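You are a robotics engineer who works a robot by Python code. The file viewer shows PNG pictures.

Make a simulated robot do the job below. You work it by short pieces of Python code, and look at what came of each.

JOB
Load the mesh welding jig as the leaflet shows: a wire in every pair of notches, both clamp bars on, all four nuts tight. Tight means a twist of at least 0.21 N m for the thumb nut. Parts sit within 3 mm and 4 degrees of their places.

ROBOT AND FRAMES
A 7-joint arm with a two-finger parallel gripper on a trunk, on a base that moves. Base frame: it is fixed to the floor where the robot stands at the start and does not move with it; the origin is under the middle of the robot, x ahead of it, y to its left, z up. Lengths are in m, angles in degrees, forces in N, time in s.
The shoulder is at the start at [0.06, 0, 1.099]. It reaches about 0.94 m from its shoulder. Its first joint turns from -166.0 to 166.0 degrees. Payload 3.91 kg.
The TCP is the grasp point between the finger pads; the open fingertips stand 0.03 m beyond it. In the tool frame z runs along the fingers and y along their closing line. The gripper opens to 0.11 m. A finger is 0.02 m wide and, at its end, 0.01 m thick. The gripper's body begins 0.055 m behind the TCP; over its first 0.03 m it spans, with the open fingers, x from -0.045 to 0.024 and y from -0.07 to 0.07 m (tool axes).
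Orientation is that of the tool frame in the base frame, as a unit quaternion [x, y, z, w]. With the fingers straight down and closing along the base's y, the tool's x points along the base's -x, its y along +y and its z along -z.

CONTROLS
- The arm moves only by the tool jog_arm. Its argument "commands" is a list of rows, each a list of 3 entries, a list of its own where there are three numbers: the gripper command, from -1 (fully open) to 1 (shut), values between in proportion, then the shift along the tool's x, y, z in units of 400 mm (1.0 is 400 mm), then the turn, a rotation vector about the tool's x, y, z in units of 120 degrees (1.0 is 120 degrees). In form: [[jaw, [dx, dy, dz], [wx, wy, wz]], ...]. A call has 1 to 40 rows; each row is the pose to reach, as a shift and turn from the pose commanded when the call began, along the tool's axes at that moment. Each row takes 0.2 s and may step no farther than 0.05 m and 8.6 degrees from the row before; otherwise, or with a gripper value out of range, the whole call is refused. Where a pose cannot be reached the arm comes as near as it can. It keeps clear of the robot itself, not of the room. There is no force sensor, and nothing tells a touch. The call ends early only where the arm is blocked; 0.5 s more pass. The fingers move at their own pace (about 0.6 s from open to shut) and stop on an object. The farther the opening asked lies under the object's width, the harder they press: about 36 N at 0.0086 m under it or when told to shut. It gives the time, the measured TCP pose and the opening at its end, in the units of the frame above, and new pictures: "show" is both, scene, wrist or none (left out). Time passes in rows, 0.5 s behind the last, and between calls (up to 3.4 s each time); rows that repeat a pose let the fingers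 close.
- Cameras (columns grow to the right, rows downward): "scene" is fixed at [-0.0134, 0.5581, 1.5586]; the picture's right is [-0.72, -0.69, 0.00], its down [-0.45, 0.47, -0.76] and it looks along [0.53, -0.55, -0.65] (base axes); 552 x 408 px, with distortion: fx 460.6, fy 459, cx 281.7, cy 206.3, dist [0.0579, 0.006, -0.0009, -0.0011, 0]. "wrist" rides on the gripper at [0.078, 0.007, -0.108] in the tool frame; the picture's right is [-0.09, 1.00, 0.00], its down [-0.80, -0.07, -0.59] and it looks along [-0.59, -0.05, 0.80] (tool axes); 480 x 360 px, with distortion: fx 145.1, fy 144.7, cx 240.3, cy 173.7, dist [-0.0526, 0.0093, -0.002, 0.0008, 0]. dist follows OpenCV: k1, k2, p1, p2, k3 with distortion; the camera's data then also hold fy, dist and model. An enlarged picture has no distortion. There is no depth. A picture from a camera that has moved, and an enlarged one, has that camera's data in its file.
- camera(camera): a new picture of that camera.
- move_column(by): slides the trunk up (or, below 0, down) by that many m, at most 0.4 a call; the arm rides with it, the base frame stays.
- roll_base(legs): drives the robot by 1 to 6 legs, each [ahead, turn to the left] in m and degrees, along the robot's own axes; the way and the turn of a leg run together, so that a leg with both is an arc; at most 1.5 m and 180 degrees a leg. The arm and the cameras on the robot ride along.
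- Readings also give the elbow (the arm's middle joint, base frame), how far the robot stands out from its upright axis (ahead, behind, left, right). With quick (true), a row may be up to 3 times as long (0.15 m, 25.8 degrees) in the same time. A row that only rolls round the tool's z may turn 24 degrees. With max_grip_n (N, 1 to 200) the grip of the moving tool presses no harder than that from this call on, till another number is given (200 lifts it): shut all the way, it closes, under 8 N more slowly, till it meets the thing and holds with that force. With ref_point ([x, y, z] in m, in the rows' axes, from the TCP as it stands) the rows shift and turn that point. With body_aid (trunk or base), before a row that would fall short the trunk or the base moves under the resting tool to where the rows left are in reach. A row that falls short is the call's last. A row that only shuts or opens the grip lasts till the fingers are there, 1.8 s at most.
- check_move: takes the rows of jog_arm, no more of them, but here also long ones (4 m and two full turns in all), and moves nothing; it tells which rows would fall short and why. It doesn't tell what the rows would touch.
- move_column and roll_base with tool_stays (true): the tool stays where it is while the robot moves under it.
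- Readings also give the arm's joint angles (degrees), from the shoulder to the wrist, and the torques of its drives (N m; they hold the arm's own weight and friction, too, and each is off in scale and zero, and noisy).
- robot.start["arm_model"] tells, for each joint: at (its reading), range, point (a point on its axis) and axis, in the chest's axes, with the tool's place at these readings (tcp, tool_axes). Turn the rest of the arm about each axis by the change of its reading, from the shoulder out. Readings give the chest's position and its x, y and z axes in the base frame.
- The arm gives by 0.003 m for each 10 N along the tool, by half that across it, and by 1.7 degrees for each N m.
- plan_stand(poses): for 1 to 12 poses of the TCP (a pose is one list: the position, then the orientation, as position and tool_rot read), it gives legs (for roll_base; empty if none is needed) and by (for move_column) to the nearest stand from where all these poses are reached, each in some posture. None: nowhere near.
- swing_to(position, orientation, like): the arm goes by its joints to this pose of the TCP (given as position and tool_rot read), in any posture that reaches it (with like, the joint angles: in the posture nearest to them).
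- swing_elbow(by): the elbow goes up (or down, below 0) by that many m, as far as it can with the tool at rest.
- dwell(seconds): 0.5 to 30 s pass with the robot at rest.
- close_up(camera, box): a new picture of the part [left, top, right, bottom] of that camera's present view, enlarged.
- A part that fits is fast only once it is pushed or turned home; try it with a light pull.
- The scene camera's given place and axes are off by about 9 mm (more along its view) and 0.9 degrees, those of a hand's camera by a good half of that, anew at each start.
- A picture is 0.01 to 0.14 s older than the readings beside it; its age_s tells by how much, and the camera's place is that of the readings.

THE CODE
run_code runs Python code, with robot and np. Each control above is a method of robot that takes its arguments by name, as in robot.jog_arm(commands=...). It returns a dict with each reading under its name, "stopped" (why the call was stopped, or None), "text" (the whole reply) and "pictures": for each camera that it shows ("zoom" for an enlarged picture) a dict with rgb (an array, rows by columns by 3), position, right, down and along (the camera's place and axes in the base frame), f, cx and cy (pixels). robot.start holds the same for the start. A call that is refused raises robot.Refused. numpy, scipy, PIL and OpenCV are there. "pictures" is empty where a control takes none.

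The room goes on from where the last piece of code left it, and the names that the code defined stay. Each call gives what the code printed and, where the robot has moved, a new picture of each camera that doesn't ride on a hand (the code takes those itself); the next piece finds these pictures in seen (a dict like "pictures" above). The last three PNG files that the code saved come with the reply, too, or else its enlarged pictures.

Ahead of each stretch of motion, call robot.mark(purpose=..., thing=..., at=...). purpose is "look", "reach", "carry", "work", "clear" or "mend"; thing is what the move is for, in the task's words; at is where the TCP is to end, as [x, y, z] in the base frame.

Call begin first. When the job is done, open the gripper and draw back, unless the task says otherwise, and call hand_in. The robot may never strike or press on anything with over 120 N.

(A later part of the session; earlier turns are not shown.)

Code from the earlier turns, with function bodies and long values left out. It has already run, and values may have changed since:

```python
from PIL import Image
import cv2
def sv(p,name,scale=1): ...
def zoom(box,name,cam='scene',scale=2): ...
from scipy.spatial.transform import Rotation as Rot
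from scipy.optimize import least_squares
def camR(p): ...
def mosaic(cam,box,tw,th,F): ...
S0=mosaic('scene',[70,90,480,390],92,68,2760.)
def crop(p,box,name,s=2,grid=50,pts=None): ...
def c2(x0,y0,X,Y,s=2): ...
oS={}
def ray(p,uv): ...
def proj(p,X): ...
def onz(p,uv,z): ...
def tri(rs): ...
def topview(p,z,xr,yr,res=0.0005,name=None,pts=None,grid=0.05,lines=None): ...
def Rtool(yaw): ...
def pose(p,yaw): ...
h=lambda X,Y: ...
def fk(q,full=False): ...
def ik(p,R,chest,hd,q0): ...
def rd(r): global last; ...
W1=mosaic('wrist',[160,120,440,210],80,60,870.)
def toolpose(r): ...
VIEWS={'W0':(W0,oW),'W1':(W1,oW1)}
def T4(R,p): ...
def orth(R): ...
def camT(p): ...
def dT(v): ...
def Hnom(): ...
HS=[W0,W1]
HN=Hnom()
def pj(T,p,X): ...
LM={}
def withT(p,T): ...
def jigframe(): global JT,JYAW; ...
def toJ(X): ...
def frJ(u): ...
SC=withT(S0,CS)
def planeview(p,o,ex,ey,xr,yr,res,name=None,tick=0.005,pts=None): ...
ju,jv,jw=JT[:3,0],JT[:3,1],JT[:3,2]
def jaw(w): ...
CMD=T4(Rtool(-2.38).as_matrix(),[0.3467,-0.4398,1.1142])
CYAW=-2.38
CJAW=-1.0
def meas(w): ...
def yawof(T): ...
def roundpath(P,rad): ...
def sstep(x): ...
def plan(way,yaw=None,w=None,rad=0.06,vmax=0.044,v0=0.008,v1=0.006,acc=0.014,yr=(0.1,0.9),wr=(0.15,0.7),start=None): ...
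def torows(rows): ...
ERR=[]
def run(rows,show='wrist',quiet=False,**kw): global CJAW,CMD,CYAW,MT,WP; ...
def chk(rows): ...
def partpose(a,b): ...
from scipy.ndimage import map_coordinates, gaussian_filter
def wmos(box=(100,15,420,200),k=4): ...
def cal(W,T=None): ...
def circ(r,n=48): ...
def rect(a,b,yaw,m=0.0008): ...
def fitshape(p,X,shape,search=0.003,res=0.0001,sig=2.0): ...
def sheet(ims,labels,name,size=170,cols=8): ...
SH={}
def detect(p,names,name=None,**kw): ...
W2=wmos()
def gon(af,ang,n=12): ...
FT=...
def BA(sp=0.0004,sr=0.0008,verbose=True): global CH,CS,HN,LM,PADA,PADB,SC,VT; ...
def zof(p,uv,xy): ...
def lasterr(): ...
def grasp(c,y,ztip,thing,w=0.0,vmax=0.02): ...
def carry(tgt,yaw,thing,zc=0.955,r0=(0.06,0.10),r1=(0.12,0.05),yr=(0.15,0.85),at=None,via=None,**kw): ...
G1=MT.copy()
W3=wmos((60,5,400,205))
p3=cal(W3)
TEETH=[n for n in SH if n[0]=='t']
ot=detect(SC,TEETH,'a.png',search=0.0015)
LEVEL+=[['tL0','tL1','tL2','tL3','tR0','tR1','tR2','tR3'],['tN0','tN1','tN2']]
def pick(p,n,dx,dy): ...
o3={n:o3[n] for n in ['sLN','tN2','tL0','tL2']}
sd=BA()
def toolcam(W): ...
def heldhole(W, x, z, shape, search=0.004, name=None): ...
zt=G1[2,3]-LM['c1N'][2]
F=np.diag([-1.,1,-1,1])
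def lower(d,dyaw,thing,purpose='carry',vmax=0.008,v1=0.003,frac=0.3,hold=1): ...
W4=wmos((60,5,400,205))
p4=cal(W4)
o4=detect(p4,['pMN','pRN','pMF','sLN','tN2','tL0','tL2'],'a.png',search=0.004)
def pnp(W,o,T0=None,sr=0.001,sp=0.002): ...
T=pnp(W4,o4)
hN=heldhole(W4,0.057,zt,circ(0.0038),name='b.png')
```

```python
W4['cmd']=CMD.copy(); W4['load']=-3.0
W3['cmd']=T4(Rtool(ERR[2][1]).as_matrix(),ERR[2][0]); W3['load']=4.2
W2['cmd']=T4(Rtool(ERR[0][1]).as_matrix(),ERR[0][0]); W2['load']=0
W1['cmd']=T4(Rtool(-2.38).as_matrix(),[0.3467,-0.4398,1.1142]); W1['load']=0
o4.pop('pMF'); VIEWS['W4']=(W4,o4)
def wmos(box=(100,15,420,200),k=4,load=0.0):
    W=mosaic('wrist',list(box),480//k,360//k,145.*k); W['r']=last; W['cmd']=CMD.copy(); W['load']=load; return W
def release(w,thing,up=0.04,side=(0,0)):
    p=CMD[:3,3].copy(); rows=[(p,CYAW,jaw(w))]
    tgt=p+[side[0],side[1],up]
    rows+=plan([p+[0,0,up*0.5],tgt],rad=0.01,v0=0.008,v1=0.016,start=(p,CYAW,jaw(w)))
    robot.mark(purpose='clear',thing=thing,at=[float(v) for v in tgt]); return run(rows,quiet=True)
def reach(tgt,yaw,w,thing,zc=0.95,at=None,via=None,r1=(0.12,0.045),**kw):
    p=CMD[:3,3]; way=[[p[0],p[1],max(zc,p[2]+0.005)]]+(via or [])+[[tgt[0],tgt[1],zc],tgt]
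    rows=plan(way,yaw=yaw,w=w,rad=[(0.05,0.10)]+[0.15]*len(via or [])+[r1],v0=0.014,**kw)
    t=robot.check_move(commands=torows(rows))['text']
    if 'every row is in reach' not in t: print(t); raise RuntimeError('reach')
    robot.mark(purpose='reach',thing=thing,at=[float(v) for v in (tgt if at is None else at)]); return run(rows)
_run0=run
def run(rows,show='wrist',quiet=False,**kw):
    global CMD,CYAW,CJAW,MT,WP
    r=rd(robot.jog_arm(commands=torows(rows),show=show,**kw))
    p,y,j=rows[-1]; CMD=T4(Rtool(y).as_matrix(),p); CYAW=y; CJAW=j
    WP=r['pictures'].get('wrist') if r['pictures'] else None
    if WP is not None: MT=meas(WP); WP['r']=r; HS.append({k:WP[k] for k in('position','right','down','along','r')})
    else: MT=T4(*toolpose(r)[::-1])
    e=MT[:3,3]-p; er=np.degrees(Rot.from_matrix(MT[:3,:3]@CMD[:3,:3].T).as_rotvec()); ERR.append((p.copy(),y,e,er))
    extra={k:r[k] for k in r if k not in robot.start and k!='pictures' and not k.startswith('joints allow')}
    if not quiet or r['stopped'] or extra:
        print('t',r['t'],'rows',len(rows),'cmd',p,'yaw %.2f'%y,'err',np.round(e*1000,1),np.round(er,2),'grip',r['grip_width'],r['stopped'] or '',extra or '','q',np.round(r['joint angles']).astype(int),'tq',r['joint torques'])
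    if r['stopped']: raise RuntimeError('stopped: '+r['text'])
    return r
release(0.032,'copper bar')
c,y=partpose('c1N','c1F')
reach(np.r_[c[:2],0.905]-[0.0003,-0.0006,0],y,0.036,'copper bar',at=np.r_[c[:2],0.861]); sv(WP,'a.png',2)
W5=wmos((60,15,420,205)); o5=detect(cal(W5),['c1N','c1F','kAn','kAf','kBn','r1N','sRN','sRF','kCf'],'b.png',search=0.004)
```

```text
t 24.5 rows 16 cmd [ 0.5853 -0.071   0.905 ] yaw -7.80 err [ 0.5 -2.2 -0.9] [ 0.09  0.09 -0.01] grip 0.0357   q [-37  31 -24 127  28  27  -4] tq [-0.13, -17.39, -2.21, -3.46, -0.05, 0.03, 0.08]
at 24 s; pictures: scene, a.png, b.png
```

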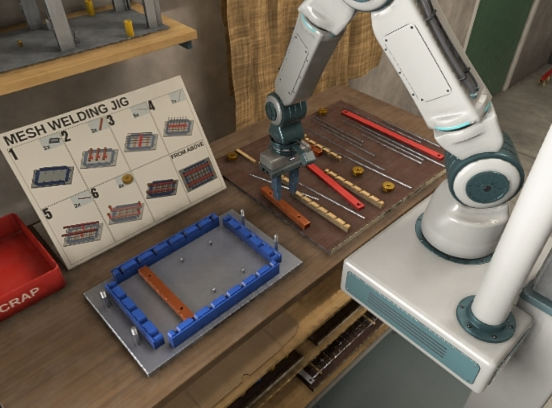

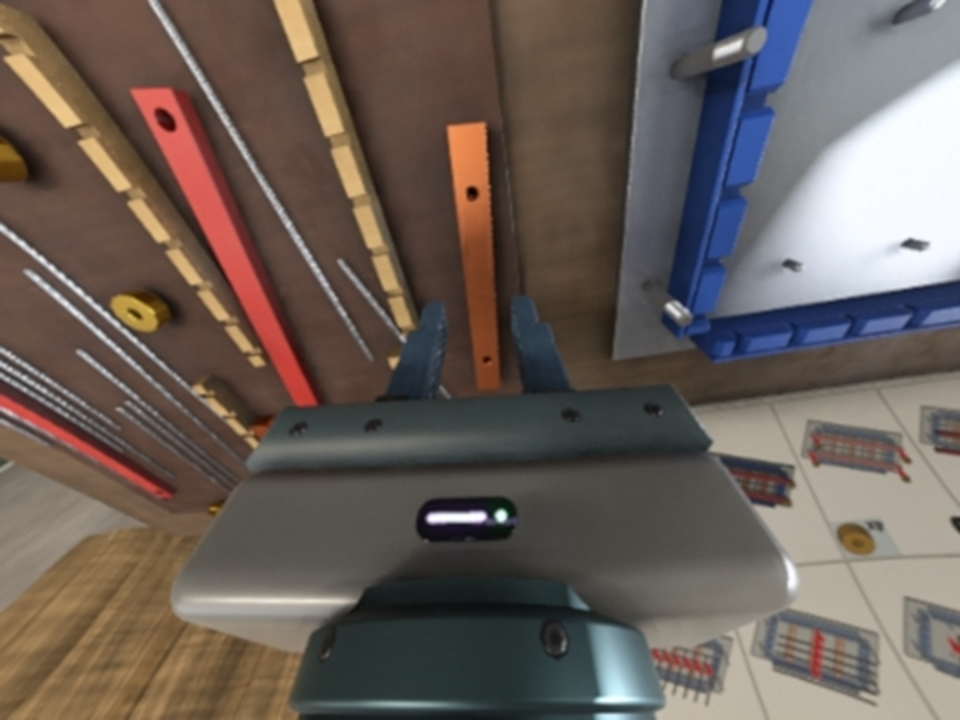

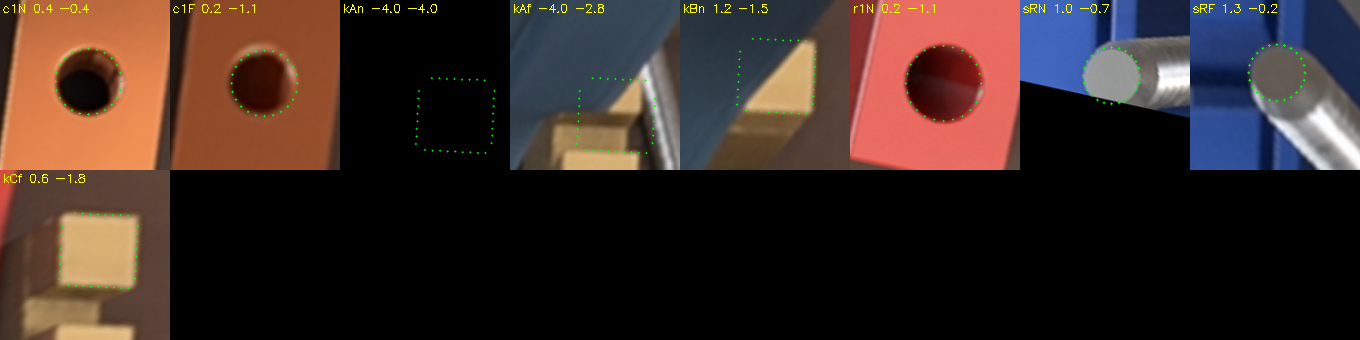

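```python
o5={n:o5[n] for n in ['c1N','r1N','sRN','sRF','kCf']}; o5['c1F']=pick(cal(W5),'c1F',0.6,-1.1); o5['nut2']=detect(cal(W5),['nut2'])['nut2']; VIEWS['W5']=(W5,o5)
from scipy.sparse import lil_matrix
def BA(sp=0.0009,sr=0.001,cp=0.0005,cr=0.003,verbose=True):
    global CS,CH,LM,HN,PADA,PADB,VT,SC,OFF
    HN=Hnom()
    names=sorted(set(oS)|{n for v,o in VIEWS.values() for n in o}); ix={n:i for i,n in enumerate(names)}
    X0=[LM[n] for n in names]
    nv=len(VIEWS); TS=camT(S0); TV=[camT(v)@np.linalg.inv(HN) for v,o in VIEWS.values()]
    iS=[ix[n] for n in oS]; uS=np.array(list(oS.values()))
    iV=[[ix[n] for n in o] for v,o in VIEWS.values()]; uV=[np.array(list(o.values())) for v,o in VIEWS.values()]
    wS=np.array([2.0 if n[0]=='w' else 1.0 for n in oS])[:,None]*0.6; wV=[np.array([2.0 if n[0]=='w' else 1.0 for n in o])[:,None]*0.7 for v,o in VIEWS.values()]
    lv=[[ix[n] for n in g if n in ix] for g in LEVEL]; lv=[g for g in lv if g]; K=17
    def f(x,parts=False):
        cs,ch,a,b,off=x[:6],x[6:12],x[12],x[13],x[14:17]; dv=x[K:K+6*nv].reshape(nv,6); X=x[K+6*nv:].reshape(-1,3)
        H=HN@dT(ch); out=[((pj(TS@dT(cs),S0,X[iS])-uS)/wS).ravel()]; cc=[]
        for k,(v,o) in enumerate(VIEWS.values()):
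            T=TV[k]@dT(dv[k]); out.append(((pj(T@H,v,X[iV[k]])-uV[k])/wV[k]).ravel())
            if 'cmd' in v:
                d=T[:3,3]-v['cmd'][:3,3]-off+[0,0,0.0003*v['load']]; d=d/cp
                if v['load']: d[2]*=0.4
                cc.append(d)
        out.append(np.concatenate([(pj(H,v,np.array([s[0]*a,s[1]*(g/2+b),0.0298]))-uv)/(1.2*v['f']/870) for v,s,uv,g in FT]))
        out.append(np.concatenate([(X[g,2]-X[g,2].mean())/0.0002 for g in lv])); out.append(np.concatenate(cc))
        out.append(np.r_[cs[:3]/0.008,cs[3:]/0.012,ch[:3]/0.004,ch[3:]/0.007,(dv[:,:3]/sp).ravel(),(dv[:,3:]/sr).ravel()])
        return out if parts else np.concatenate(out)
    x0=np.r_[np.zeros(12),0.009,0,0,0,0,np.zeros(6*nv),np.ravel(X0)]
    s=least_squares(f,x0,x_scale=1e-3,loss='soft_l1',f_scale=2.0); x=s.x
    cov=np.linalg.pinv(s.jac.T@s.jac); sd=np.sqrt(np.diag(cov))
    CS=TS@dT(x[:6]); CH=HN@dT(x[6:12]); PADA,PADB=x[12:14]; OFF=x[14:17]; LM.update({n:x[K+6*nv:].reshape(-1,3)[i] for n,i in ix.items()})
    VT={k:TV[i]@dT(x[K+6*i:K+6+6*i]) for i,k in enumerate(VIEWS)}; SC=withT(S0,CS); jigframe()
    if verbose:
        print('rms',[round(float(np.sqrt(np.mean(o**2))),2) for o in f(x,True)])
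        print('hand',CH[:3,3]*1000,np.degrees(x[9:12]),'sd',sd[6:9]*1000,'a,b',x[12:14],'off',OFF*1000)
        for i,(k,(v,o)) in enumerate(VIEWS.items()):
            print(k,'-read',np.round((VT[k][:3,3]-TV[i][:3,3])*1000,1),np.round(np.degrees(x[K+3+6*i:K+6+6*i]),2), *(('-cmd',np.round((VT[k][:3,3]-v['cmd'][:3,3])*1000,1),np.round(np.degrees(Rot.from_matrix(VT[k][:3,:3]@v['cmd'][:3,:3].T).as_rotvec()),2),v['load']) if 'cmd' in v else ()))
        o=f(x,True)
        for k,(nm,oo) in enumerate([('S',oS)]+[(kk,v[1]) for kk,v in VIEWS.items()]):
            e=np.linalg.norm(o[k].reshape(-1,2),axis=1); bad=[(n,round(float(v),1)) for n,v in zip(oo,e) if v>2.8]
            if bad: print(nm,'outliers',bad)
        print('jig',JT[:3,3],'yaw %.2f'%JYAW,'wire z %.4f'%LM['w4N'][2],'copper z %.4f'%LM['c1N'][2],'red z %.4f'%LM['r1N'][2],'span %.2f'%(1000*np.linalg.norm(LM['sLN']-LM['sRN'])))
    return {n:sd[K+6*nv:].reshape(-1,3)[i] for n,i in ix.items()}
sd=BA(); print(partpose('c1N','c1F'), VT['W5'][:3,3],yawof(VT['W5']))
```

```text
rms [0.35, 0.58, 0.63, 0.23, 0.4, 0.24, 0.48, 0.58, 0.18, 0.51, 0.66]
hand [  80.5942    7.0618 -111.3517] [ 0.1948  0.362  -0.2244] sd [0.1702 0.2217 0.7603] a,b [0.0096 0.0005] off [ 0.1651 -0.9424 -0.6968]
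W0 -read [0.  0.2 0.2] [ 0.05 -0.03  0.09]
W1 -read [-0.4 -0.1 -0.2] [-0.04 -0.03  0.03] -cmd [ 0.1 -0.9 -0.6] [-0.07  0.   -0.04] 0
W2 -read [ 0.2 -0.4  0.3] [ 0.02  0.02 -0.03] -cmd [ 0.2 -0.8 -0.6] [-0.26  0.11 -0.21] 0
W3 -read [-0.4 -0.2  0. ] [0.01 0.02 0.01] -cmd [ 0.1 -0.7 -1. ] [-0.12  0.13 -0.04] 4.2
W4 -read [ 1.8 -0.1 -0.3] [ 0.   -0.   -0.07] -cmd [ 0.4 -1.1  1.1] [-0.16  0.12  0.03] -3.0
W5 -read [-0.8  0.8 -0.2] [-0.02  0.01 -0.07] -cmd [-0.  -1.3 -1.3] [0.1  0.1  0.07] 0.0
jig [0.5598 0.2135 0.8309] yaw -1.80 wire z 0.8305 copper z 0.8437 red z 0.8376 span 341.35
(array([ 0.5854, -0.0715,  0.8437]), np.float64(-7.890486698905206)) [ 0.5853 -0.0723  0.9037] -7.73609737617802
at 24 s; pictures: none, as the robot has not moved
```

```python
ZB=0.8277
def grasp(c,y,ztip,thing,w=0.0,vmax=0.02,off=None,dyaw=0.0):
    tgt=np.array([c[0],c[1],ztip+0.03])-(OFF if off is None else off)
    mid=np.r_[tgt[:2],CMD[2,3]-0.4*(CMD[2,3]-tgt[2])]
    rows=plan([mid,tgt],yaw=y-dyaw,rad=0.01,vmax=vmax,v1=0.004,yr=(0,0.45))
    rows+=[rows[-1],(rows[-1][0],rows[-1][1],jaw(w))]
    robot.mark(purpose='reach',thing=thing,at=[float(v) for v in tgt]); return run(rows)
c,y=partpose('c1N','c1F')
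r=grasp(c,y,ZB+0.004,'copper bar')
assert 0.013<r['grip_width']<0.02
r=carry(frJ([0,0,0.021+0.034])-OFF,JYAW,'copper bar',zc=0.945,r0=(0.05,0.06),r1=(0.08,0.04),at=frJ([0,0,0.034]))
W6=wmos((60,5,400,205),load=4.2)
def cmdT(): 
    T=CMD.copy(); T[:3,3]+=OFF; return T
o6=detect(cal(W6,cmdT()),['pRN','pRF','sRN','sRF','sLN','tR0','tR1','tR2','tL0','tL1','tN1','tN2'],'a.png',search=0.003)
hN=heldhole(W6,0.057,0.018,circ(0.0038),name='b.png'); print(hN); sv(W6,'c.png',0.7)
```

```text
t 26.1 rows 6 cmd [ 0.5852 -0.0705  0.8624] yaw -7.89 err [-0.5 -0.1 -1.1] [0.32 0.15 0.11] grip 0.0178   q [-34  37 -20 126  35  22 -10] tq [-0.43, -18.42, -3.27, -2.72, -0.23, 0.13, 0.11]
t 29.9 rows 17 cmd [0.5596 0.2144 0.8866] yaw -1.80 err [ 1.1  0.4 -2.4] [-0.15  0.02 -0.11] grip 0.0178   q [-66  46 -23 101  26  39  28] tq [-0.05, -25.12, -4.55, -5.1, -0.16, 0.13, 0.09]
[ 0.0568 -0.0002  0.018 ]
at 30 s; pictures: scene, a.png, b.png, c.png
```

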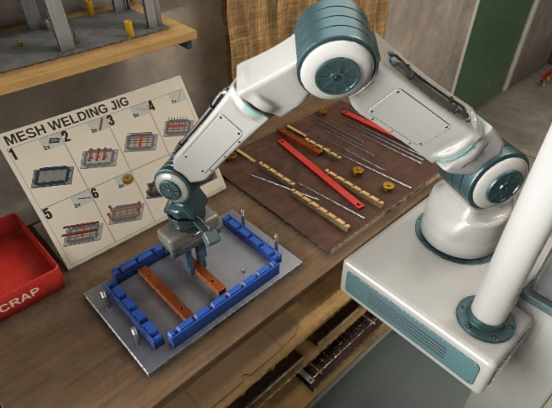

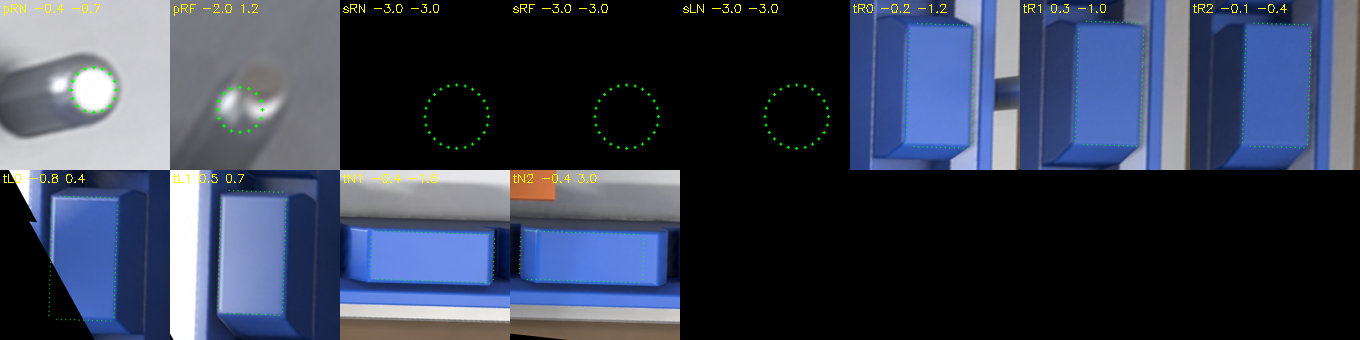

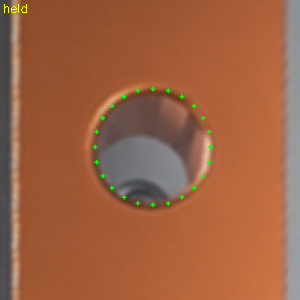

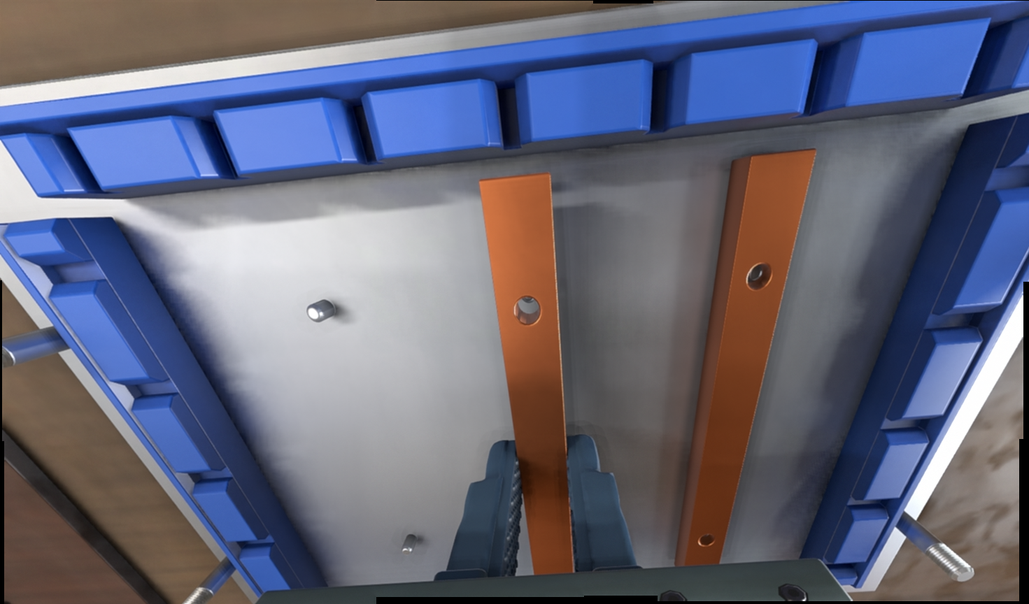

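```python
o6={n:o6[n] for n in['pRN','tR0','tR2','tL1']}; o6['pRF']=pick(cal(W6,cmdT()),'pRF',0.0,-0.5); o6['tL1']=pick(cal(W6,cmdT()),'tL1',0.1,0.7)
T=pnp(W6,o6,T4(MT[:3,:3],cmdT()[:3,3]-[0,0,0.001]),sp=0.001); hj=toJ((T@np.r_[hN,1])[:3]); print('hole',hj*1000,'tcp',toJ(T[:3,3])*1000,'yaw',yawof(T)-JYAW,'vs cmd',(T[:3,3]-CMD[:3,3])*1000)
VIEWS['W6']=(W6,o6)
tj=toJ(T[:3,3]); d=np.array([-0.057-hj[0],0-tj[1],0.016-hj[2]-0.001])
print(d*1000); assert np.abs(d[:2]).max()<0.0015
r=lower(JT[:3,:3]@d,0,'copper bar')
z=robot.close_up(camera='wrist',box=[195,75,275,135])['pictures']['zoom']; sv(z,'a.png',1)
```

```text
pnp res [0.8 1.5 1.6 0.9 0.5]
hole [-56.3753   0.3359  36.2157] tcp [ 0.4194  0.5209 54.2328] yaw -0.06457772617023028 vs cmd [ 0.6006 -0.4349 -1.4641]
[ -0.6247  -0.5209 -21.2157]
t 30.9 rows 3 cmd [0.559  0.2139 0.8654] yaw -1.80 err [ 1.1  0.5 -0.5] [-0.19  0.02 -0.19] grip 0.0179   q [-66  48 -23 101  28  37  27] tq [-0.43, -24.85, -4.5, -4.45, -0.12, 0.19, 0.1]
at 31 s; pictures: scene, a.png
```

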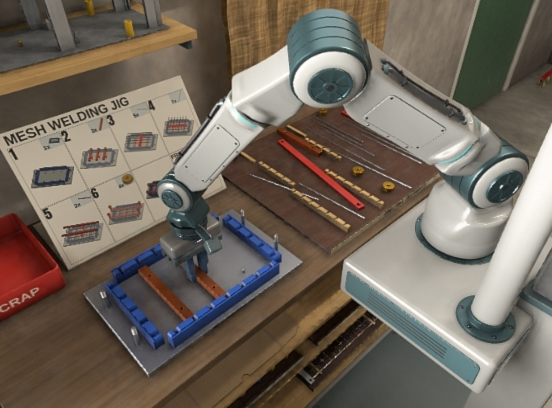

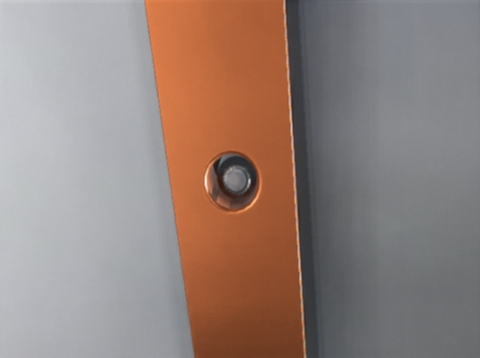

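```python
release(0.028,'copper bar')
c,y=partpose('c2N','c2F'); dirv=lambda y:np.array([np.cos(np.radians(y)),np.sin(np.radians(y)),0])
g=c+0.008*dirv(y); print(g,y)
reach(np.r_[g[:2],0.903]-OFF,y,0.028,'copper bar',zc=0.945,at=np.r_[g[:2],0.862])
W7=wmos((100,15,420,205)); p7=cal(W7,T4(MT[:3,:3],cmdT()[:3,3])); o7=detect(p7,['c2N','c2F','kDn','kDf','kBn','kBf','r1F','nut3','nut4','kCf'],'b.png',search=0.003)
def foot(c,y,w):
    L=[]; ex=dirv(y); ey=dirv(y+90)
    for s in(-1,1):
        q=[c+a*0.01*ex+s*(w/2+b)*ey for a,b in((-1,0),(1,0),(1,0.01),(-1,0.01))]; L+=[(q[i],q[(i+1)%4]) for i in range(4)]
    return L
topview(SC,0.8437,(0.70,0.86),(-0.38,-0.24),0.0002,'a.png',lines=foot(g,y,0.028),grid=0.01); sv(W7,'c.png',0.7)
```

```text
[ 0.7712 -0.3139  0.8437] -2.736215304526999
t 36.3 rows 18 cmd [ 0.771  -0.3129  0.9037] yaw -2.74 err [-0.3 -2.  -0.6] [ 0.05  0.02 -0.09] grip 0.0275   q [ -4  51 -25  85  26  50 -30] tq [-0.63, -25.61, -4.33, -4.69, -0.06, -0.06, 0.06]
at 36 s; pictures: scene, b.png, a.png, c.png
```

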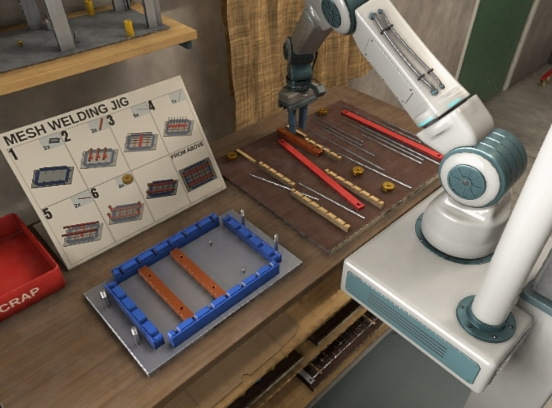

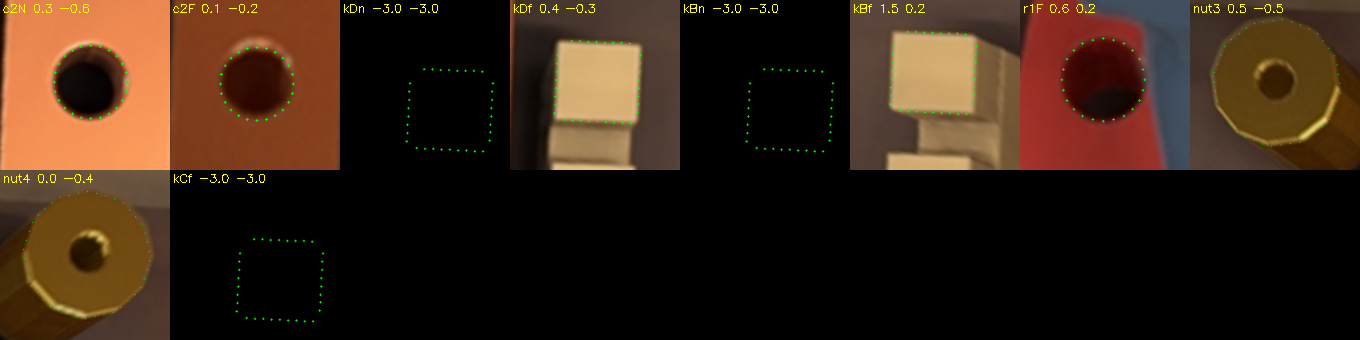

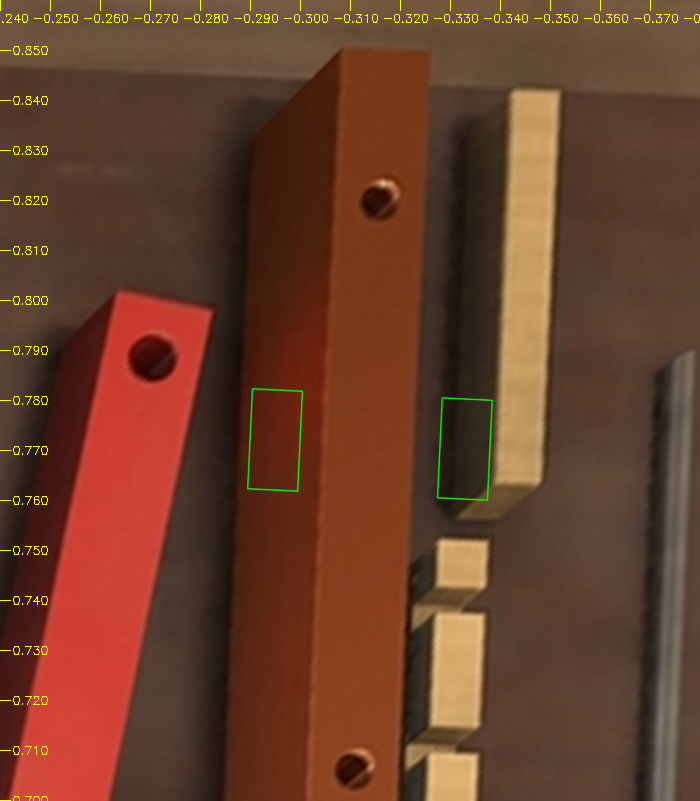

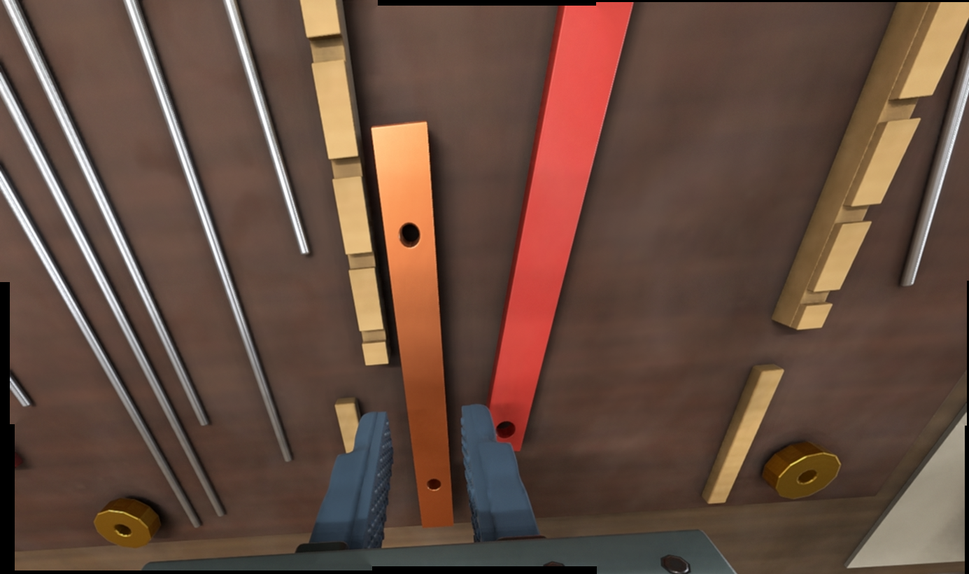

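```python
o7={n:o7[n] for n in['c2N','kDf','kBf','r1F','nut3','nut4']}; o7['c2F']=pick(p7,'c2F',0.5,-0.2); VIEWS['W7']=(W7,o7); sd=BA()
c,y=partpose('c2N','c2F'); g=c+0.008*dirv(y)
r=grasp(g,y,ZB+0.004,'copper bar')
assert 0.013<r['grip_width']<0.02
r=carry(frJ([0.008,-0.076,0.021+0.034])-OFF,JYAW,'copper bar',zc=0.95,r0=(0.04,0.10),r1=(0.07,0.04),at=frJ([0.008,-0.076,0.034]),via=[[0.585,-0.02,0.955]])
W8=wmos((60,5,400,205),load=4.2); p8=cal(W8,T4(MT[:3,:3],cmdT()[:3,3]-[0,0,0.001]))
o8=detect(p8,['sRN','sRF','tR0','tR1','tR2','tR3','tN0','tN1','tN2','cRN'][:-1],'a.png',search=0.002)
hN=heldhole(W8,0.065,0.018,circ(0.0038),name='b.png'); print(hN); sv(W8,'c.png',0.7)
```

```text
rms [0.41, 0.57, 0.63, 0.22, 0.42, 0.23, 0.49, 0.31, 0.43, 0.56, 0.2, 0.53, 0.65]
hand [  80.6279    7.1045 -111.2986] [ 0.165   0.3709 -0.2444] sd [0.1582 0.2115 0.7594] a,b [0.0096 0.0005] off [ 0.0411 -1.0574 -0.6739]
W0 -read [-0.   0.1  0.1] [ 0.05 -0.02  0.1 ]
W1 -read [-0.4 -0.1 -0.3] [-0.04 -0.02  0.04] -cmd [-0.1 -1.1 -0.5] [-0.07  0.   -0.02] 0
W2 -read [ 0.3 -0.5  0.3] [ 0.02  0.02 -0.02] -cmd [ 0.1 -1.  -0.6] [-0.26  0.1  -0.18] 0
W3 -read [-0.4 -0.2 -0. ] [0.   0.03 0.03] -cmd [-0.1 -0.9 -0.9] [-0.12  0.13 -0.01] 4.2
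W4 -read [ 1.8 -0.1 -0.3] [ 0.   -0.   -0.06] -cmd [ 0.3 -1.2  1.1] [-0.16  0.11  0.05] -3.0
W5 -read [-0.7  0.7 -0.2] [-0.02  0.02 -0.06] -cmd [-0.2 -1.5 -1.2] [0.11 0.09 0.1 ] 0.0
W6 -read [-0.4 -0.9  0.8] [ 0.   -0.02 -0.02] -cmd [ 0.5 -0.7 -1.6] [-0.16 -0.01 -0.05] 4.2
W7 -read [ 0.3  1.2 -0.4] [ 0.01 -0.01 -0.04] -cmd [-0.2 -1.  -0.8] [ 0.04  0.01 -0.01] 0.0
jig [0.5596 0.2133 0.8309] yaw -1.79 wire z 0.8306 copper z 0.8437 red z 0.8376 span 341.41
t 37.9 rows 6 cmd [ 0.7712 -0.3133  0.8624] yaw -2.52 err [ 0.8 -0.8 -0.6] [ 0.03  0.11 -0.2 ] grip 0.0173   q [ -3  55 -23  85  27  46 -30] tq [-0.09, -25.58, -4.27, -4.48, -0.07, 0.04, 0.1]
t 42.4 rows 20 cmd [0.5652 0.1382 0.8866] yaw -1.79 err [-0.2 -0.1 -0.1] [-0.18 -0.19 -0.04] grip 0.0173   q [-60  40 -22 111  27  33  20] tq [0.12, -22.19, -3.43, -4.85, 0.01, 0.15, -0.01]
[ 0.065  -0.0004  0.018 ]
at 42 s; pictures: scene, a.png, b.png, c.png
```

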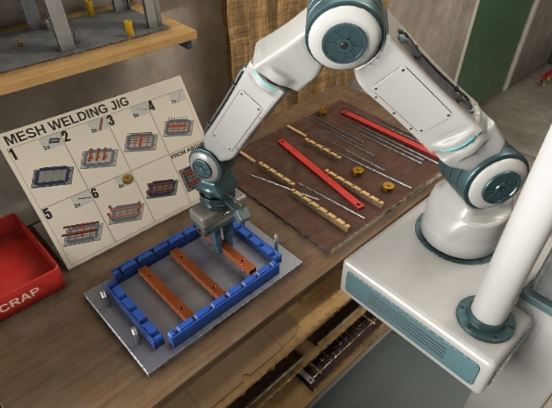

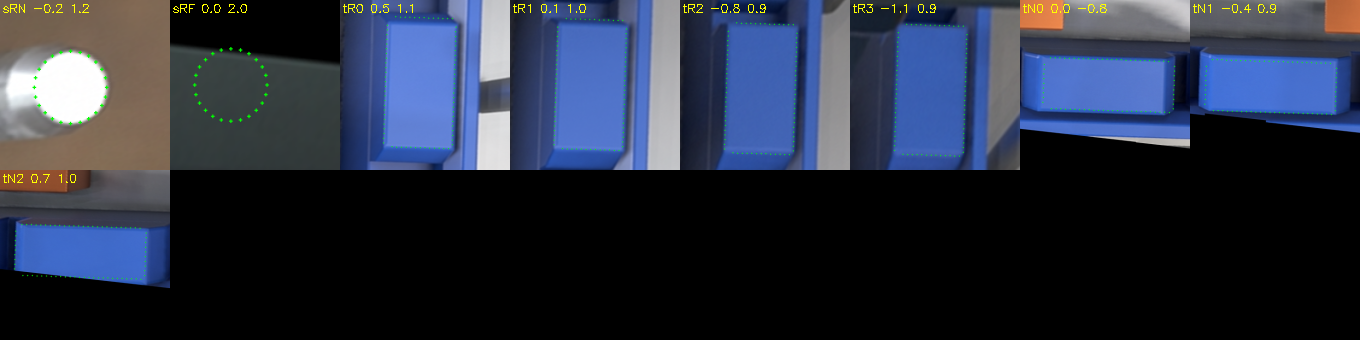

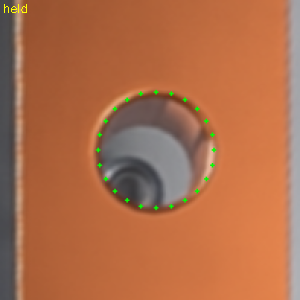

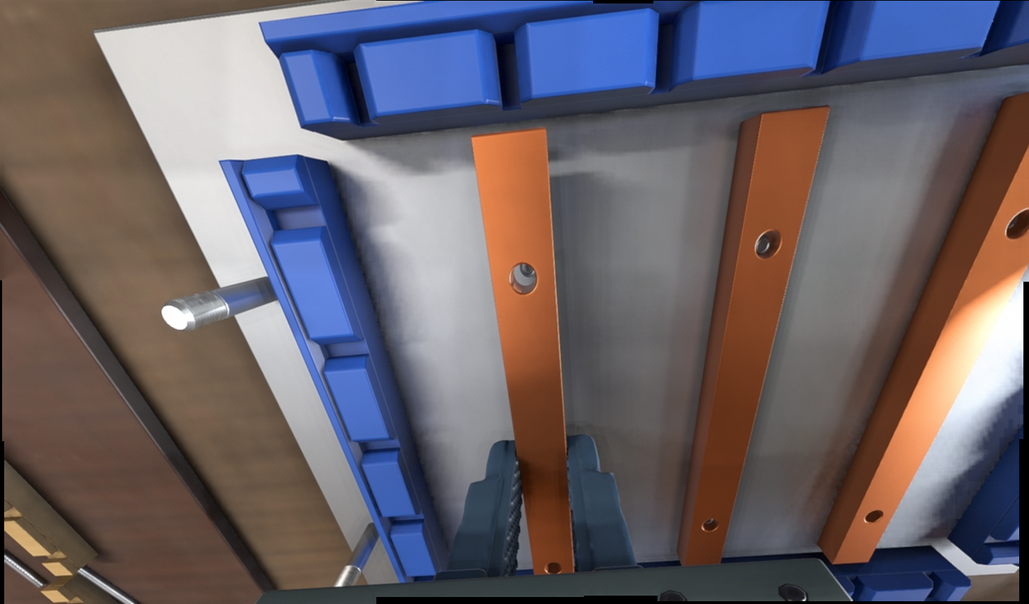

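```python
print(sorted([(round(float(fitshape(p8,LM['tR1']+[0,0.001,0],rect(a,b,JYAW),search=0.0012)[3]),3),a,b) for a in(0.0131,0.0133,0.0135,0.0137) for b in(0.0071,0.0073,0.0075)])[-3:])
print(sorted([(round(float(fitshape(SC,LM['tL1'],rect(a,b,JYAW),search=0.001)[3]),3),a,b) for a in(0.0131,0.0133,0.0135,0.0137,0.0139) for b in(0.0071,0.0073,0.0075)])[-3:])
for n in TEETH:
    SH[n]=rect(0.0134,0.0073,JYAW) if n[1] in 'LR' else rect(0.0056,0.0137,JYAW)
o8=detect(p8,['sRN','tR0','tR1','tR2','tR3'],'a.png',search=0.002); o8['cRN']=c2(0,0,95,32,0.7)
T=pnp(W8,o8,T4(MT[:3,:3],cmdT()[:3,3]-[0,0,0.001]),sp=0.001); hj=toJ((T@np.r_[hN,1])[:3]); 
hF=heldhole(W8,-0.049,0.018,circ(0.0038),search=0.002); hjf=toJ((T@np.r_[hF,1])[:3])
print('hole',hj*1000,hjf*1000,hF,'tcp',toJ(T[:3,3])*1000,'yaw',yawof(T)-JYAW,'vs cmd',(T[:3,3]-CMD[:3,3])*1000)
```

```text
[(0.695, 0.0131, 0.0075), (0.706, 0.0135, 0.0075), (0.711, 0.0133, 0.0075)]
[(0.769, 0.0137, 0.0075), (0.775, 0.0139, 0.0075), (0.778, 0.0135, 0.0075)]
pnp res [2.3 0.5 0.3 1.  1.3 3.8]
hole [-56.9996 -76.8289  36.9442] [ 56.9003 -76.7508  37.092 ] [-0.0489 -0.0003  0.018 ] tcp [  7.977  -76.3764  55.0272] yaw -0.010991812569384418 vs cmd [ 0.0063 -1.4329 -0.6468]
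at 42 s; pictures: a.png
```

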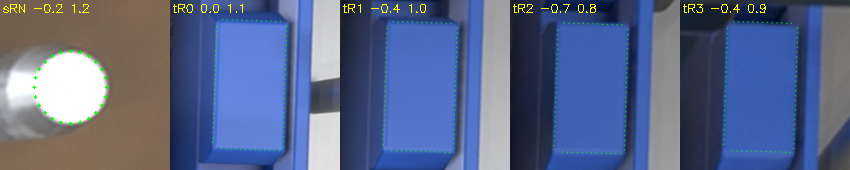

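```python
o8.pop('cRN'); VIEWS['W8']=(W8,o8)
r=lower(JT[:3,:3]@np.array([0,0.0007,-0.0216]),0,'copper bar')
z=robot.close_up(camera='wrist',box=[195,65,275,125])['pictures']['zoom']; sv(z,'a.png',1)
WN='wa wb w3 w4 w5 w6 w7 w8 w9 w10 w11 w12'.split()
def ends(views,names,name,zc=None):
    ims=[];ls=[]
    for vn,n in names:
        p=SC if vn=='S' else cal(VIEWS[vn][0],VT[vn]); X=LM[n].copy(); X[2]=ZB+0.002
        _,y=partpose(n[:-1]+'N',n[:-1]+'F')
        a,b=planeview(p,X,dirv(y-90),dirv(y),(-0.006,0.006),(-0.006,0.006),0.00007,tick=0)
        for k in range(-5,6): cv2.line(b,(0,int(86+k/0.07)),(6 if k else 171,int(86+k/0.07)),(0,255,0),1)
        cv2.line(b,(86,0),(86,171),(0,255,0),1); ims.append(b); ls.append(vn+' '+n)
    sheet(ims,ls,name)
ends(VIEWS,[('W2','w8N'),('W2','w9N'),('W2','w10N'),('W2','w11N'),('W2','w12N'),('W2','w4N'),('W1','w3N'),('W1','w10N'),('W7','w3F'),('W7','w4F'),('W7','w5F'),('W7','w6F'),('W7','w7F'),('W7','waF'),('W7','w9F'),('W5','waN'),('W5','wbF'),('W2','w6N'),('W2','w7N'),('W1','w8F'),('W1','w5N'),('W1','wbN'),('S','w11F'),('S','w10F')],'b.png')
```

```text
t 43.5 rows 3 cmd [0.5652 0.1389 0.865 ] yaw -1.79 err [ 0.4  0.7 -1.4] [-0.22  0.06 -0.14] grip 0.0174   q [-59  43 -21 111  28  31  19] tq [0.08, -23.22, -2.73, -4.1, 0.06, -0.22, -0.04]
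at 43 s; pictures: scene, a.png, b.png
```

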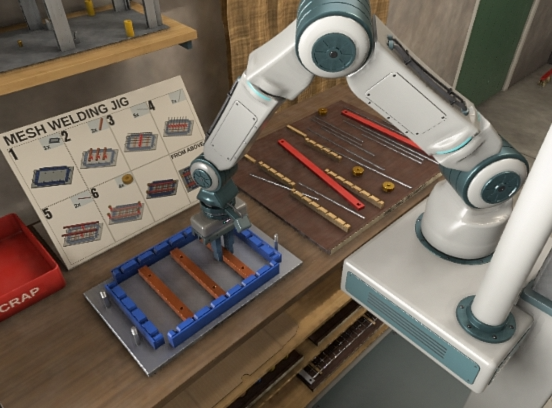

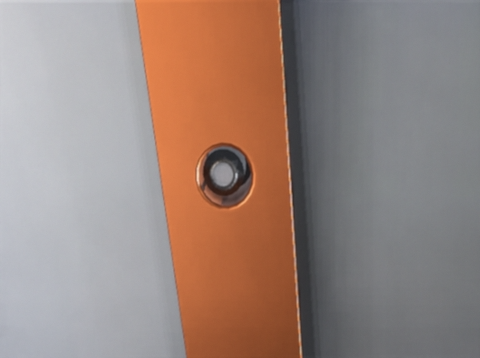

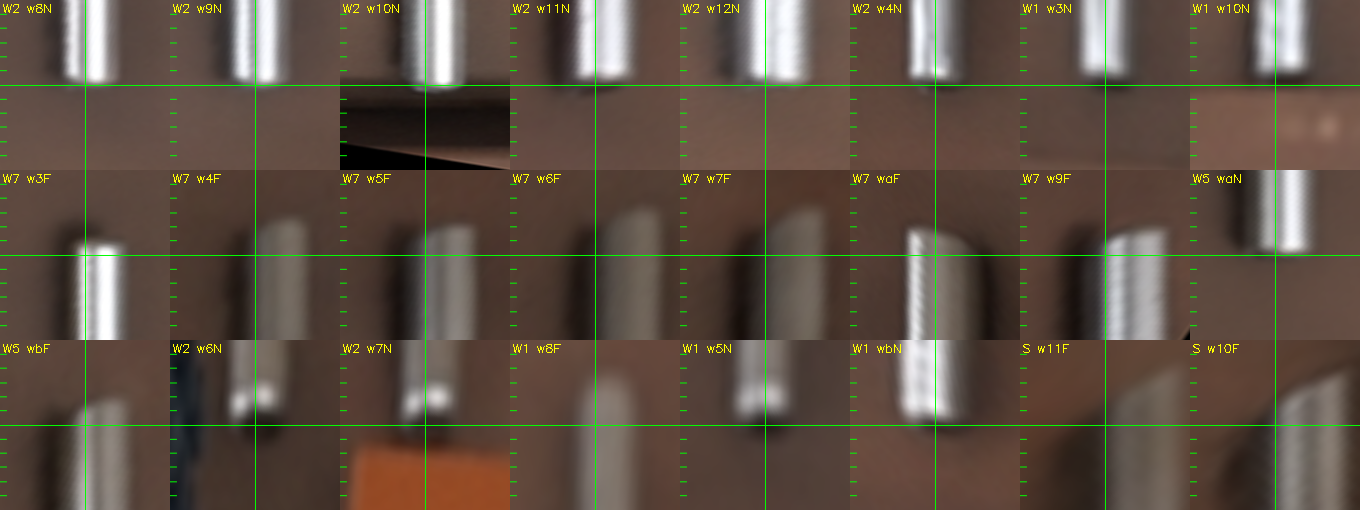

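```python
WL={n:(0.299 if n in('w3','w4','w9','w10','w11') else 0.209) for n in WN}
WIRE={}
for n in WN:
    a=LM[n+'N'].copy(); b=LM[n+'F'].copy(); b=onz(SC,proj(SC,b),ZB+0.002) if False else b
    y=np.degrees(np.arctan2(*(b-a)[[1,0]])); c=a+dirv(y)*(WL[n]/2+0.0002); c[2]=ZB+0.002; WIRE[n]=[c,y]
    print(n,c,round(y,2))
def wirefit(p,c,y,s0,s1,name=None,hw=0.007,z=None):
    res=0.0001; c=np.array(c)
    a,_=planeview(p,c,dirv(y),dirv(y+90),(s0,s1),(-hw,hw),res,tick=0)
    f=gaussian_filter(a.astype(np.float32),(1,3,0))+1; tot=f.sum(2)
    ch=(f[...,0]-f[...,2])/tot; ts=hw-np.arange(a.shape[0])*res
    S=[];Tt=[];Q=[]
    for k in range(0,a.shape[1]-39,40):
        pr=-ch[:,k:k+40].mean(1); 
        ker=np.r_[-np.ones(10)/20,np.zeros(4),np.ones(34)/34,np.zeros(4),-np.ones(10)/20]
        sc=np.convolve(pr,ker,'valid'); i=int(np.argmax(sc))+31
        lo=max(0,i-28);hi=min(len(pr),i+29); seg=pr[lo:hi]; base=np.interp(np.arange(len(seg)),[2,len(seg)-3],[seg[:5].mean(),seg[-5:].mean()]); e=seg-base
        wgt=np.clip(e/(0.6*e.max()+1e-9),0,1)*(e>0.25*e.max()); S.append(s0+(k+20)*res); Tt.append((ts[lo:hi]*wgt).sum()/(wgt.sum()+1e-9)); Q.append(sc.max())
    S,Tt,Q=map(np.array,(S,Tt,Q)); ok=Q>0.02
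    fit=least_squares(lambda v:(v[0]+v[1]*S[ok]-Tt[ok])/0.0001,[np.median(Tt[ok]),0],loss='cauchy',x_scale=[1e-4,1e-3]).x
    vis=a.copy()
    for s in np.arange(s0,s1,0.002):
        for d in(-0.002,0.002): cv2.circle(vis,(int((s-s0)/res),int(round((hw-(fit[0]+fit[1]*s+d))/res))),1,(0,255,0),-1)
    if name: Image.fromarray(vis).save(name)
    return c+dirv(y+90)*fit[0],y+np.degrees(fit[1]),fit,vis
def hoverT(dz=0): return T4(MT[:3,:3],cmdT()[:3,3]+[0,0,dz])
def goto_wire(n,s=0.0,w=0.014,thing='wire',h=0.028,**kw):
    c,y=WIRE[n]; g=c+s*dirv(y)
    reach(np.r_[g[:2],ZB+0.03+h]-OFF,y,w,thing,at=np.r_[g[:2],ZB+0.03],**kw)
release(0.028,'copper bar')
goto_wire('w3',thing='long wire',zc=0.945)
W9=wmos((120,15,420,205)); p9=cal(W9,hoverT()); o9=detect(p9,['nut1','nut2','kDn','kCf','r1N'],'b.png',search=0.002)
print(wirefit(p9,*WIRE['w3'],-0.12,0.0,'a.png')[:3]); sv(W9,'c.png',0.7)
```

```text
wa [ 0.6502 -0.1325  0.8297] 14.08
wb [ 0.5279 -0.1777  0.8297] 2.77
w3 [ 0.5591 -0.3585  0.8297] 1.89
w4 [ 0.6539 -0.3863  0.8297] -2.48
w5 [ 0.672  -0.4237  0.8297] -2.46
w6 [ 0.7316 -0.4411  0.8297] -2.32
w7 [ 0.7385 -0.4597  0.8297] -2.51
w8 [ 0.5568 -0.4825  0.8297] -1.75
w9 [ 0.6056 -0.5037  0.8297] -2.52
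w10 [ 0.547  -0.5166  0.8297] -2.48
w11 [ 0.6607 -0.5766  0.8297] -1.85
w12 [ 0.5643 -0.5951  0.8297] -2.48
t 49.0 rows 18 cmd [ 0.559  -0.3575  0.8864] yaw 1.89 err [ 0.1  0.5 -0.6] [-0.05 -0.08 -0.29] grip 0.0142   q [  8  34 -21 125  29  25 -56] tq [-0.48, -18.55, -2.33, -2.65, -0.05, -0.05, 0.05]
(array([ 0.5591, -0.359 ,  0.8297]), np.float64(1.8443835656734002), array([-0.0005, -0.0008]))
at 49 s; pictures: scene, b.png, a.png, c.png
```

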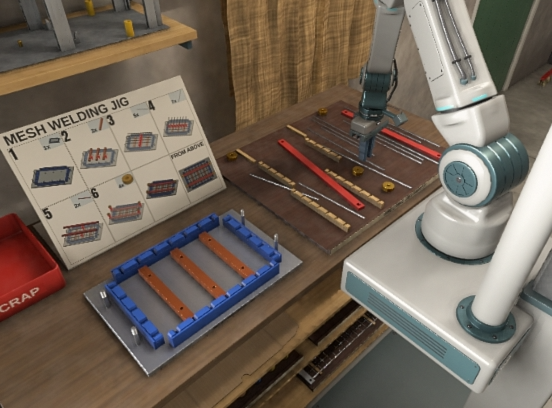

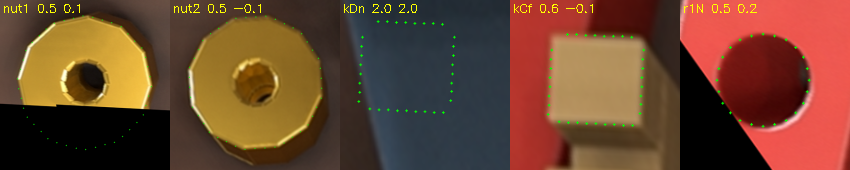

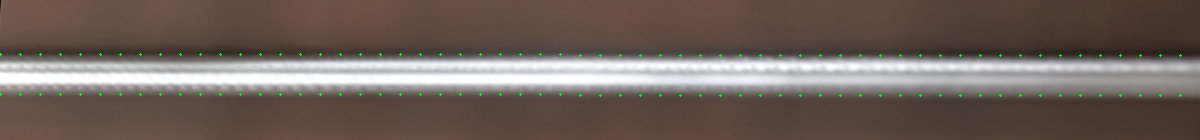

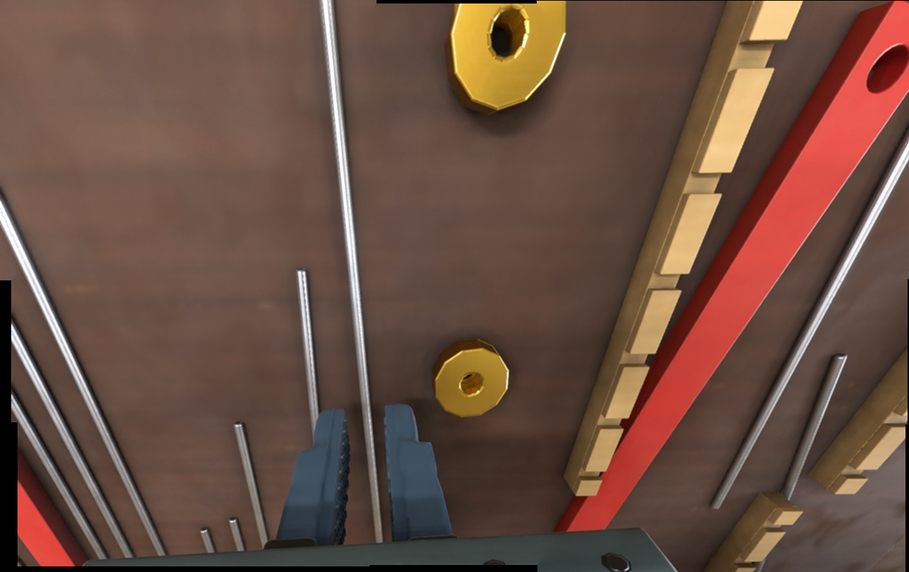

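```python
o9.pop('kDn'); VIEWS['W9']=(W9,o9)
c,y,_,_=wirefit(p9,*WIRE['w3'],-0.12,0.0)
r=grasp(c+0.0005*dirv(y),y,ZB+0.0002,'long wire',dyaw=-0.1)
W10=wmos((120,15,420,205)); p10=cal(W10,hoverT()); o10=detect(p10,['nut2','kCf'],'b.png',search=0.002)
T=pnp(W10,o10,hoverT()); print('true-cmd',(T[:3,3]-CMD[:3,3])*1000)
uv=proj(S0,CMD[:3,3]-[0,0,0.025]); 
def sbox(X,hw=46):
    u=pj(CS,{'f':460.6,'cx':281.7,'cy':206.3},X); x0=int(np.clip(u[0]-hw,0,552-2*hw)); y0=int(np.clip(u[1]-hw*0.74,0,408-1.48*hw)); return [x0,y0,x0+2*hw,y0+int(1.48*hw)]
zoom(sbox(CMD[:3,3]-[0,0,0.02],30),'a.png',scale=1.5); zoom([200,130,280,190],'c.png',cam='wrist',scale=1.5);
```

```text
t 50.4 rows 5 cmd [ 0.5595 -0.3579  0.8586] yaw 1.94 err [ 1.6 -0.3  0.4] [-0.1  -0.26  0.06] grip 0.0024   q [ 10  38 -18 125  30  22 -58] tq [-0.14, -17.16, -2.23, -2.24, -0.18, -0.03, -0.01]
pnp res [0.3 0.3]
true-cmd [ 0.625  -0.962   0.4101]
at 50 s; pictures: scene, b.png, a.png, c.png
```

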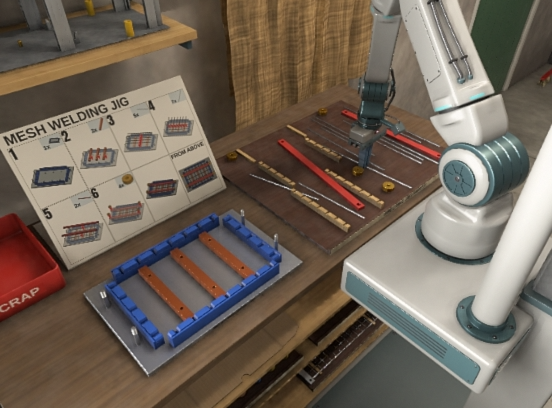

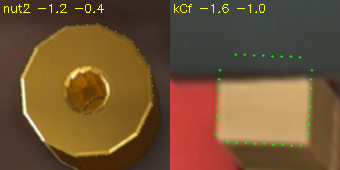

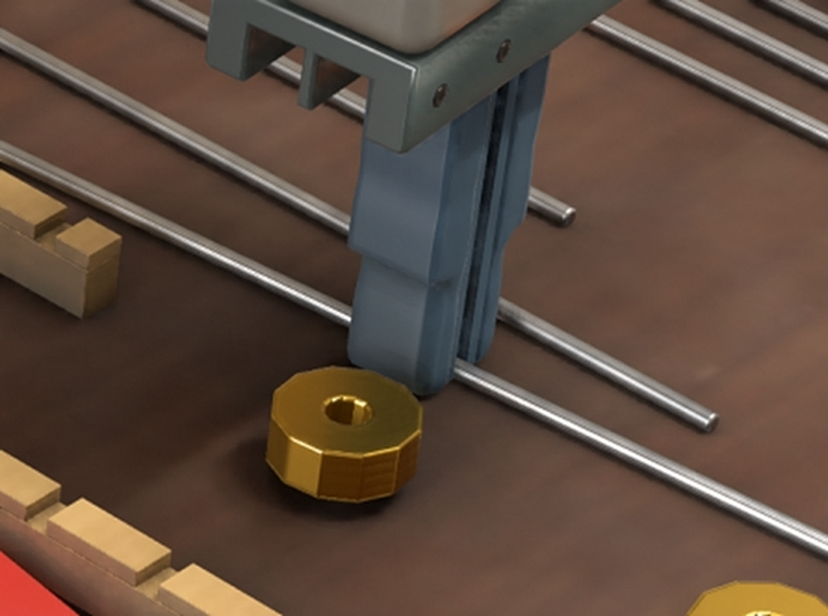

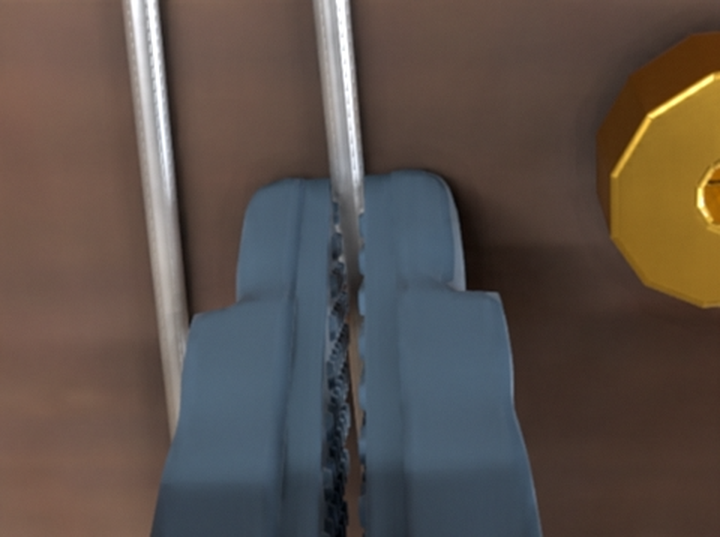

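```python
ZW=0.0293
def longT(u,w): return frJ([u,0,w+ZW])
r=carry(longT(0.076,0.034)-OFF,JYAW+90,'long wire',zc=0.95,r0=(0.05,0.10),r1=(0.10,0.045),yr=(0.1,0.8),at=longT(0.076,0.018))
W11=wmos((60,5,420,205)); p11=cal(W11,hoverT()); sv(W11,'a.png',0.7)
FL=np.diag([-1.,1,-1,1])
def heldwire(W,s0=-0.105,s1=-0.015,name=None):
    p=withT(W,FL@CH); res=0.0001; hw=0.007
    a,b=planeview(p,[0,0,-ZW],[1,0,0],[0,1,0],(s0,s1),(-hw,hw),res,tick=0.01)
    for s in np.arange(s0,s1,0.002):
        for d in(-0.002,0.002): cv2.circle(b,(int((s-s0)/res),int(round((hw-d)/res))),1,(0,255,0),-1)
    return b
zl=robot.close_up(camera='scene',box=sbox(frJ([0.076,0.14,0.03]),24))['pictures']['zoom']
zr=robot.close_up(camera='scene',box=sbox(frJ([0.076,-0.14,0.03]),24))['pictures']['zoom']
ims=[]
for zz,s in((zl,1),(zr,-1)):
    _,b=planeview(withT(zz,CS),frJ([0.076,0,0.034]),-jv,ju,(-s*0.1495-0.02,-s*0.1495+0.02),(-0.012,0.012),0.00008,pts=[(-s*0.1495,0)]); ims.append(b[:300,:500])
Image.fromarray(np.hstack(ims)).save('b.png'); Image.fromarray(heldwire(W11)).save('c.png')
```

```text
t 55.5 rows 23 cmd [0.6355 0.212  0.8949] yaw 88.21 err [-1.2 -0.8 -1.1] [ 0.22  0.12 -0.25] grip 0.0024   q [-46  48  -4  88   5  44 -50] tq [-0.26, -24.4, -0.66, -5.47, -0.13, 0.04, 0.07]
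at 55 s; pictures: scene, a.png, b.png, c.png
```

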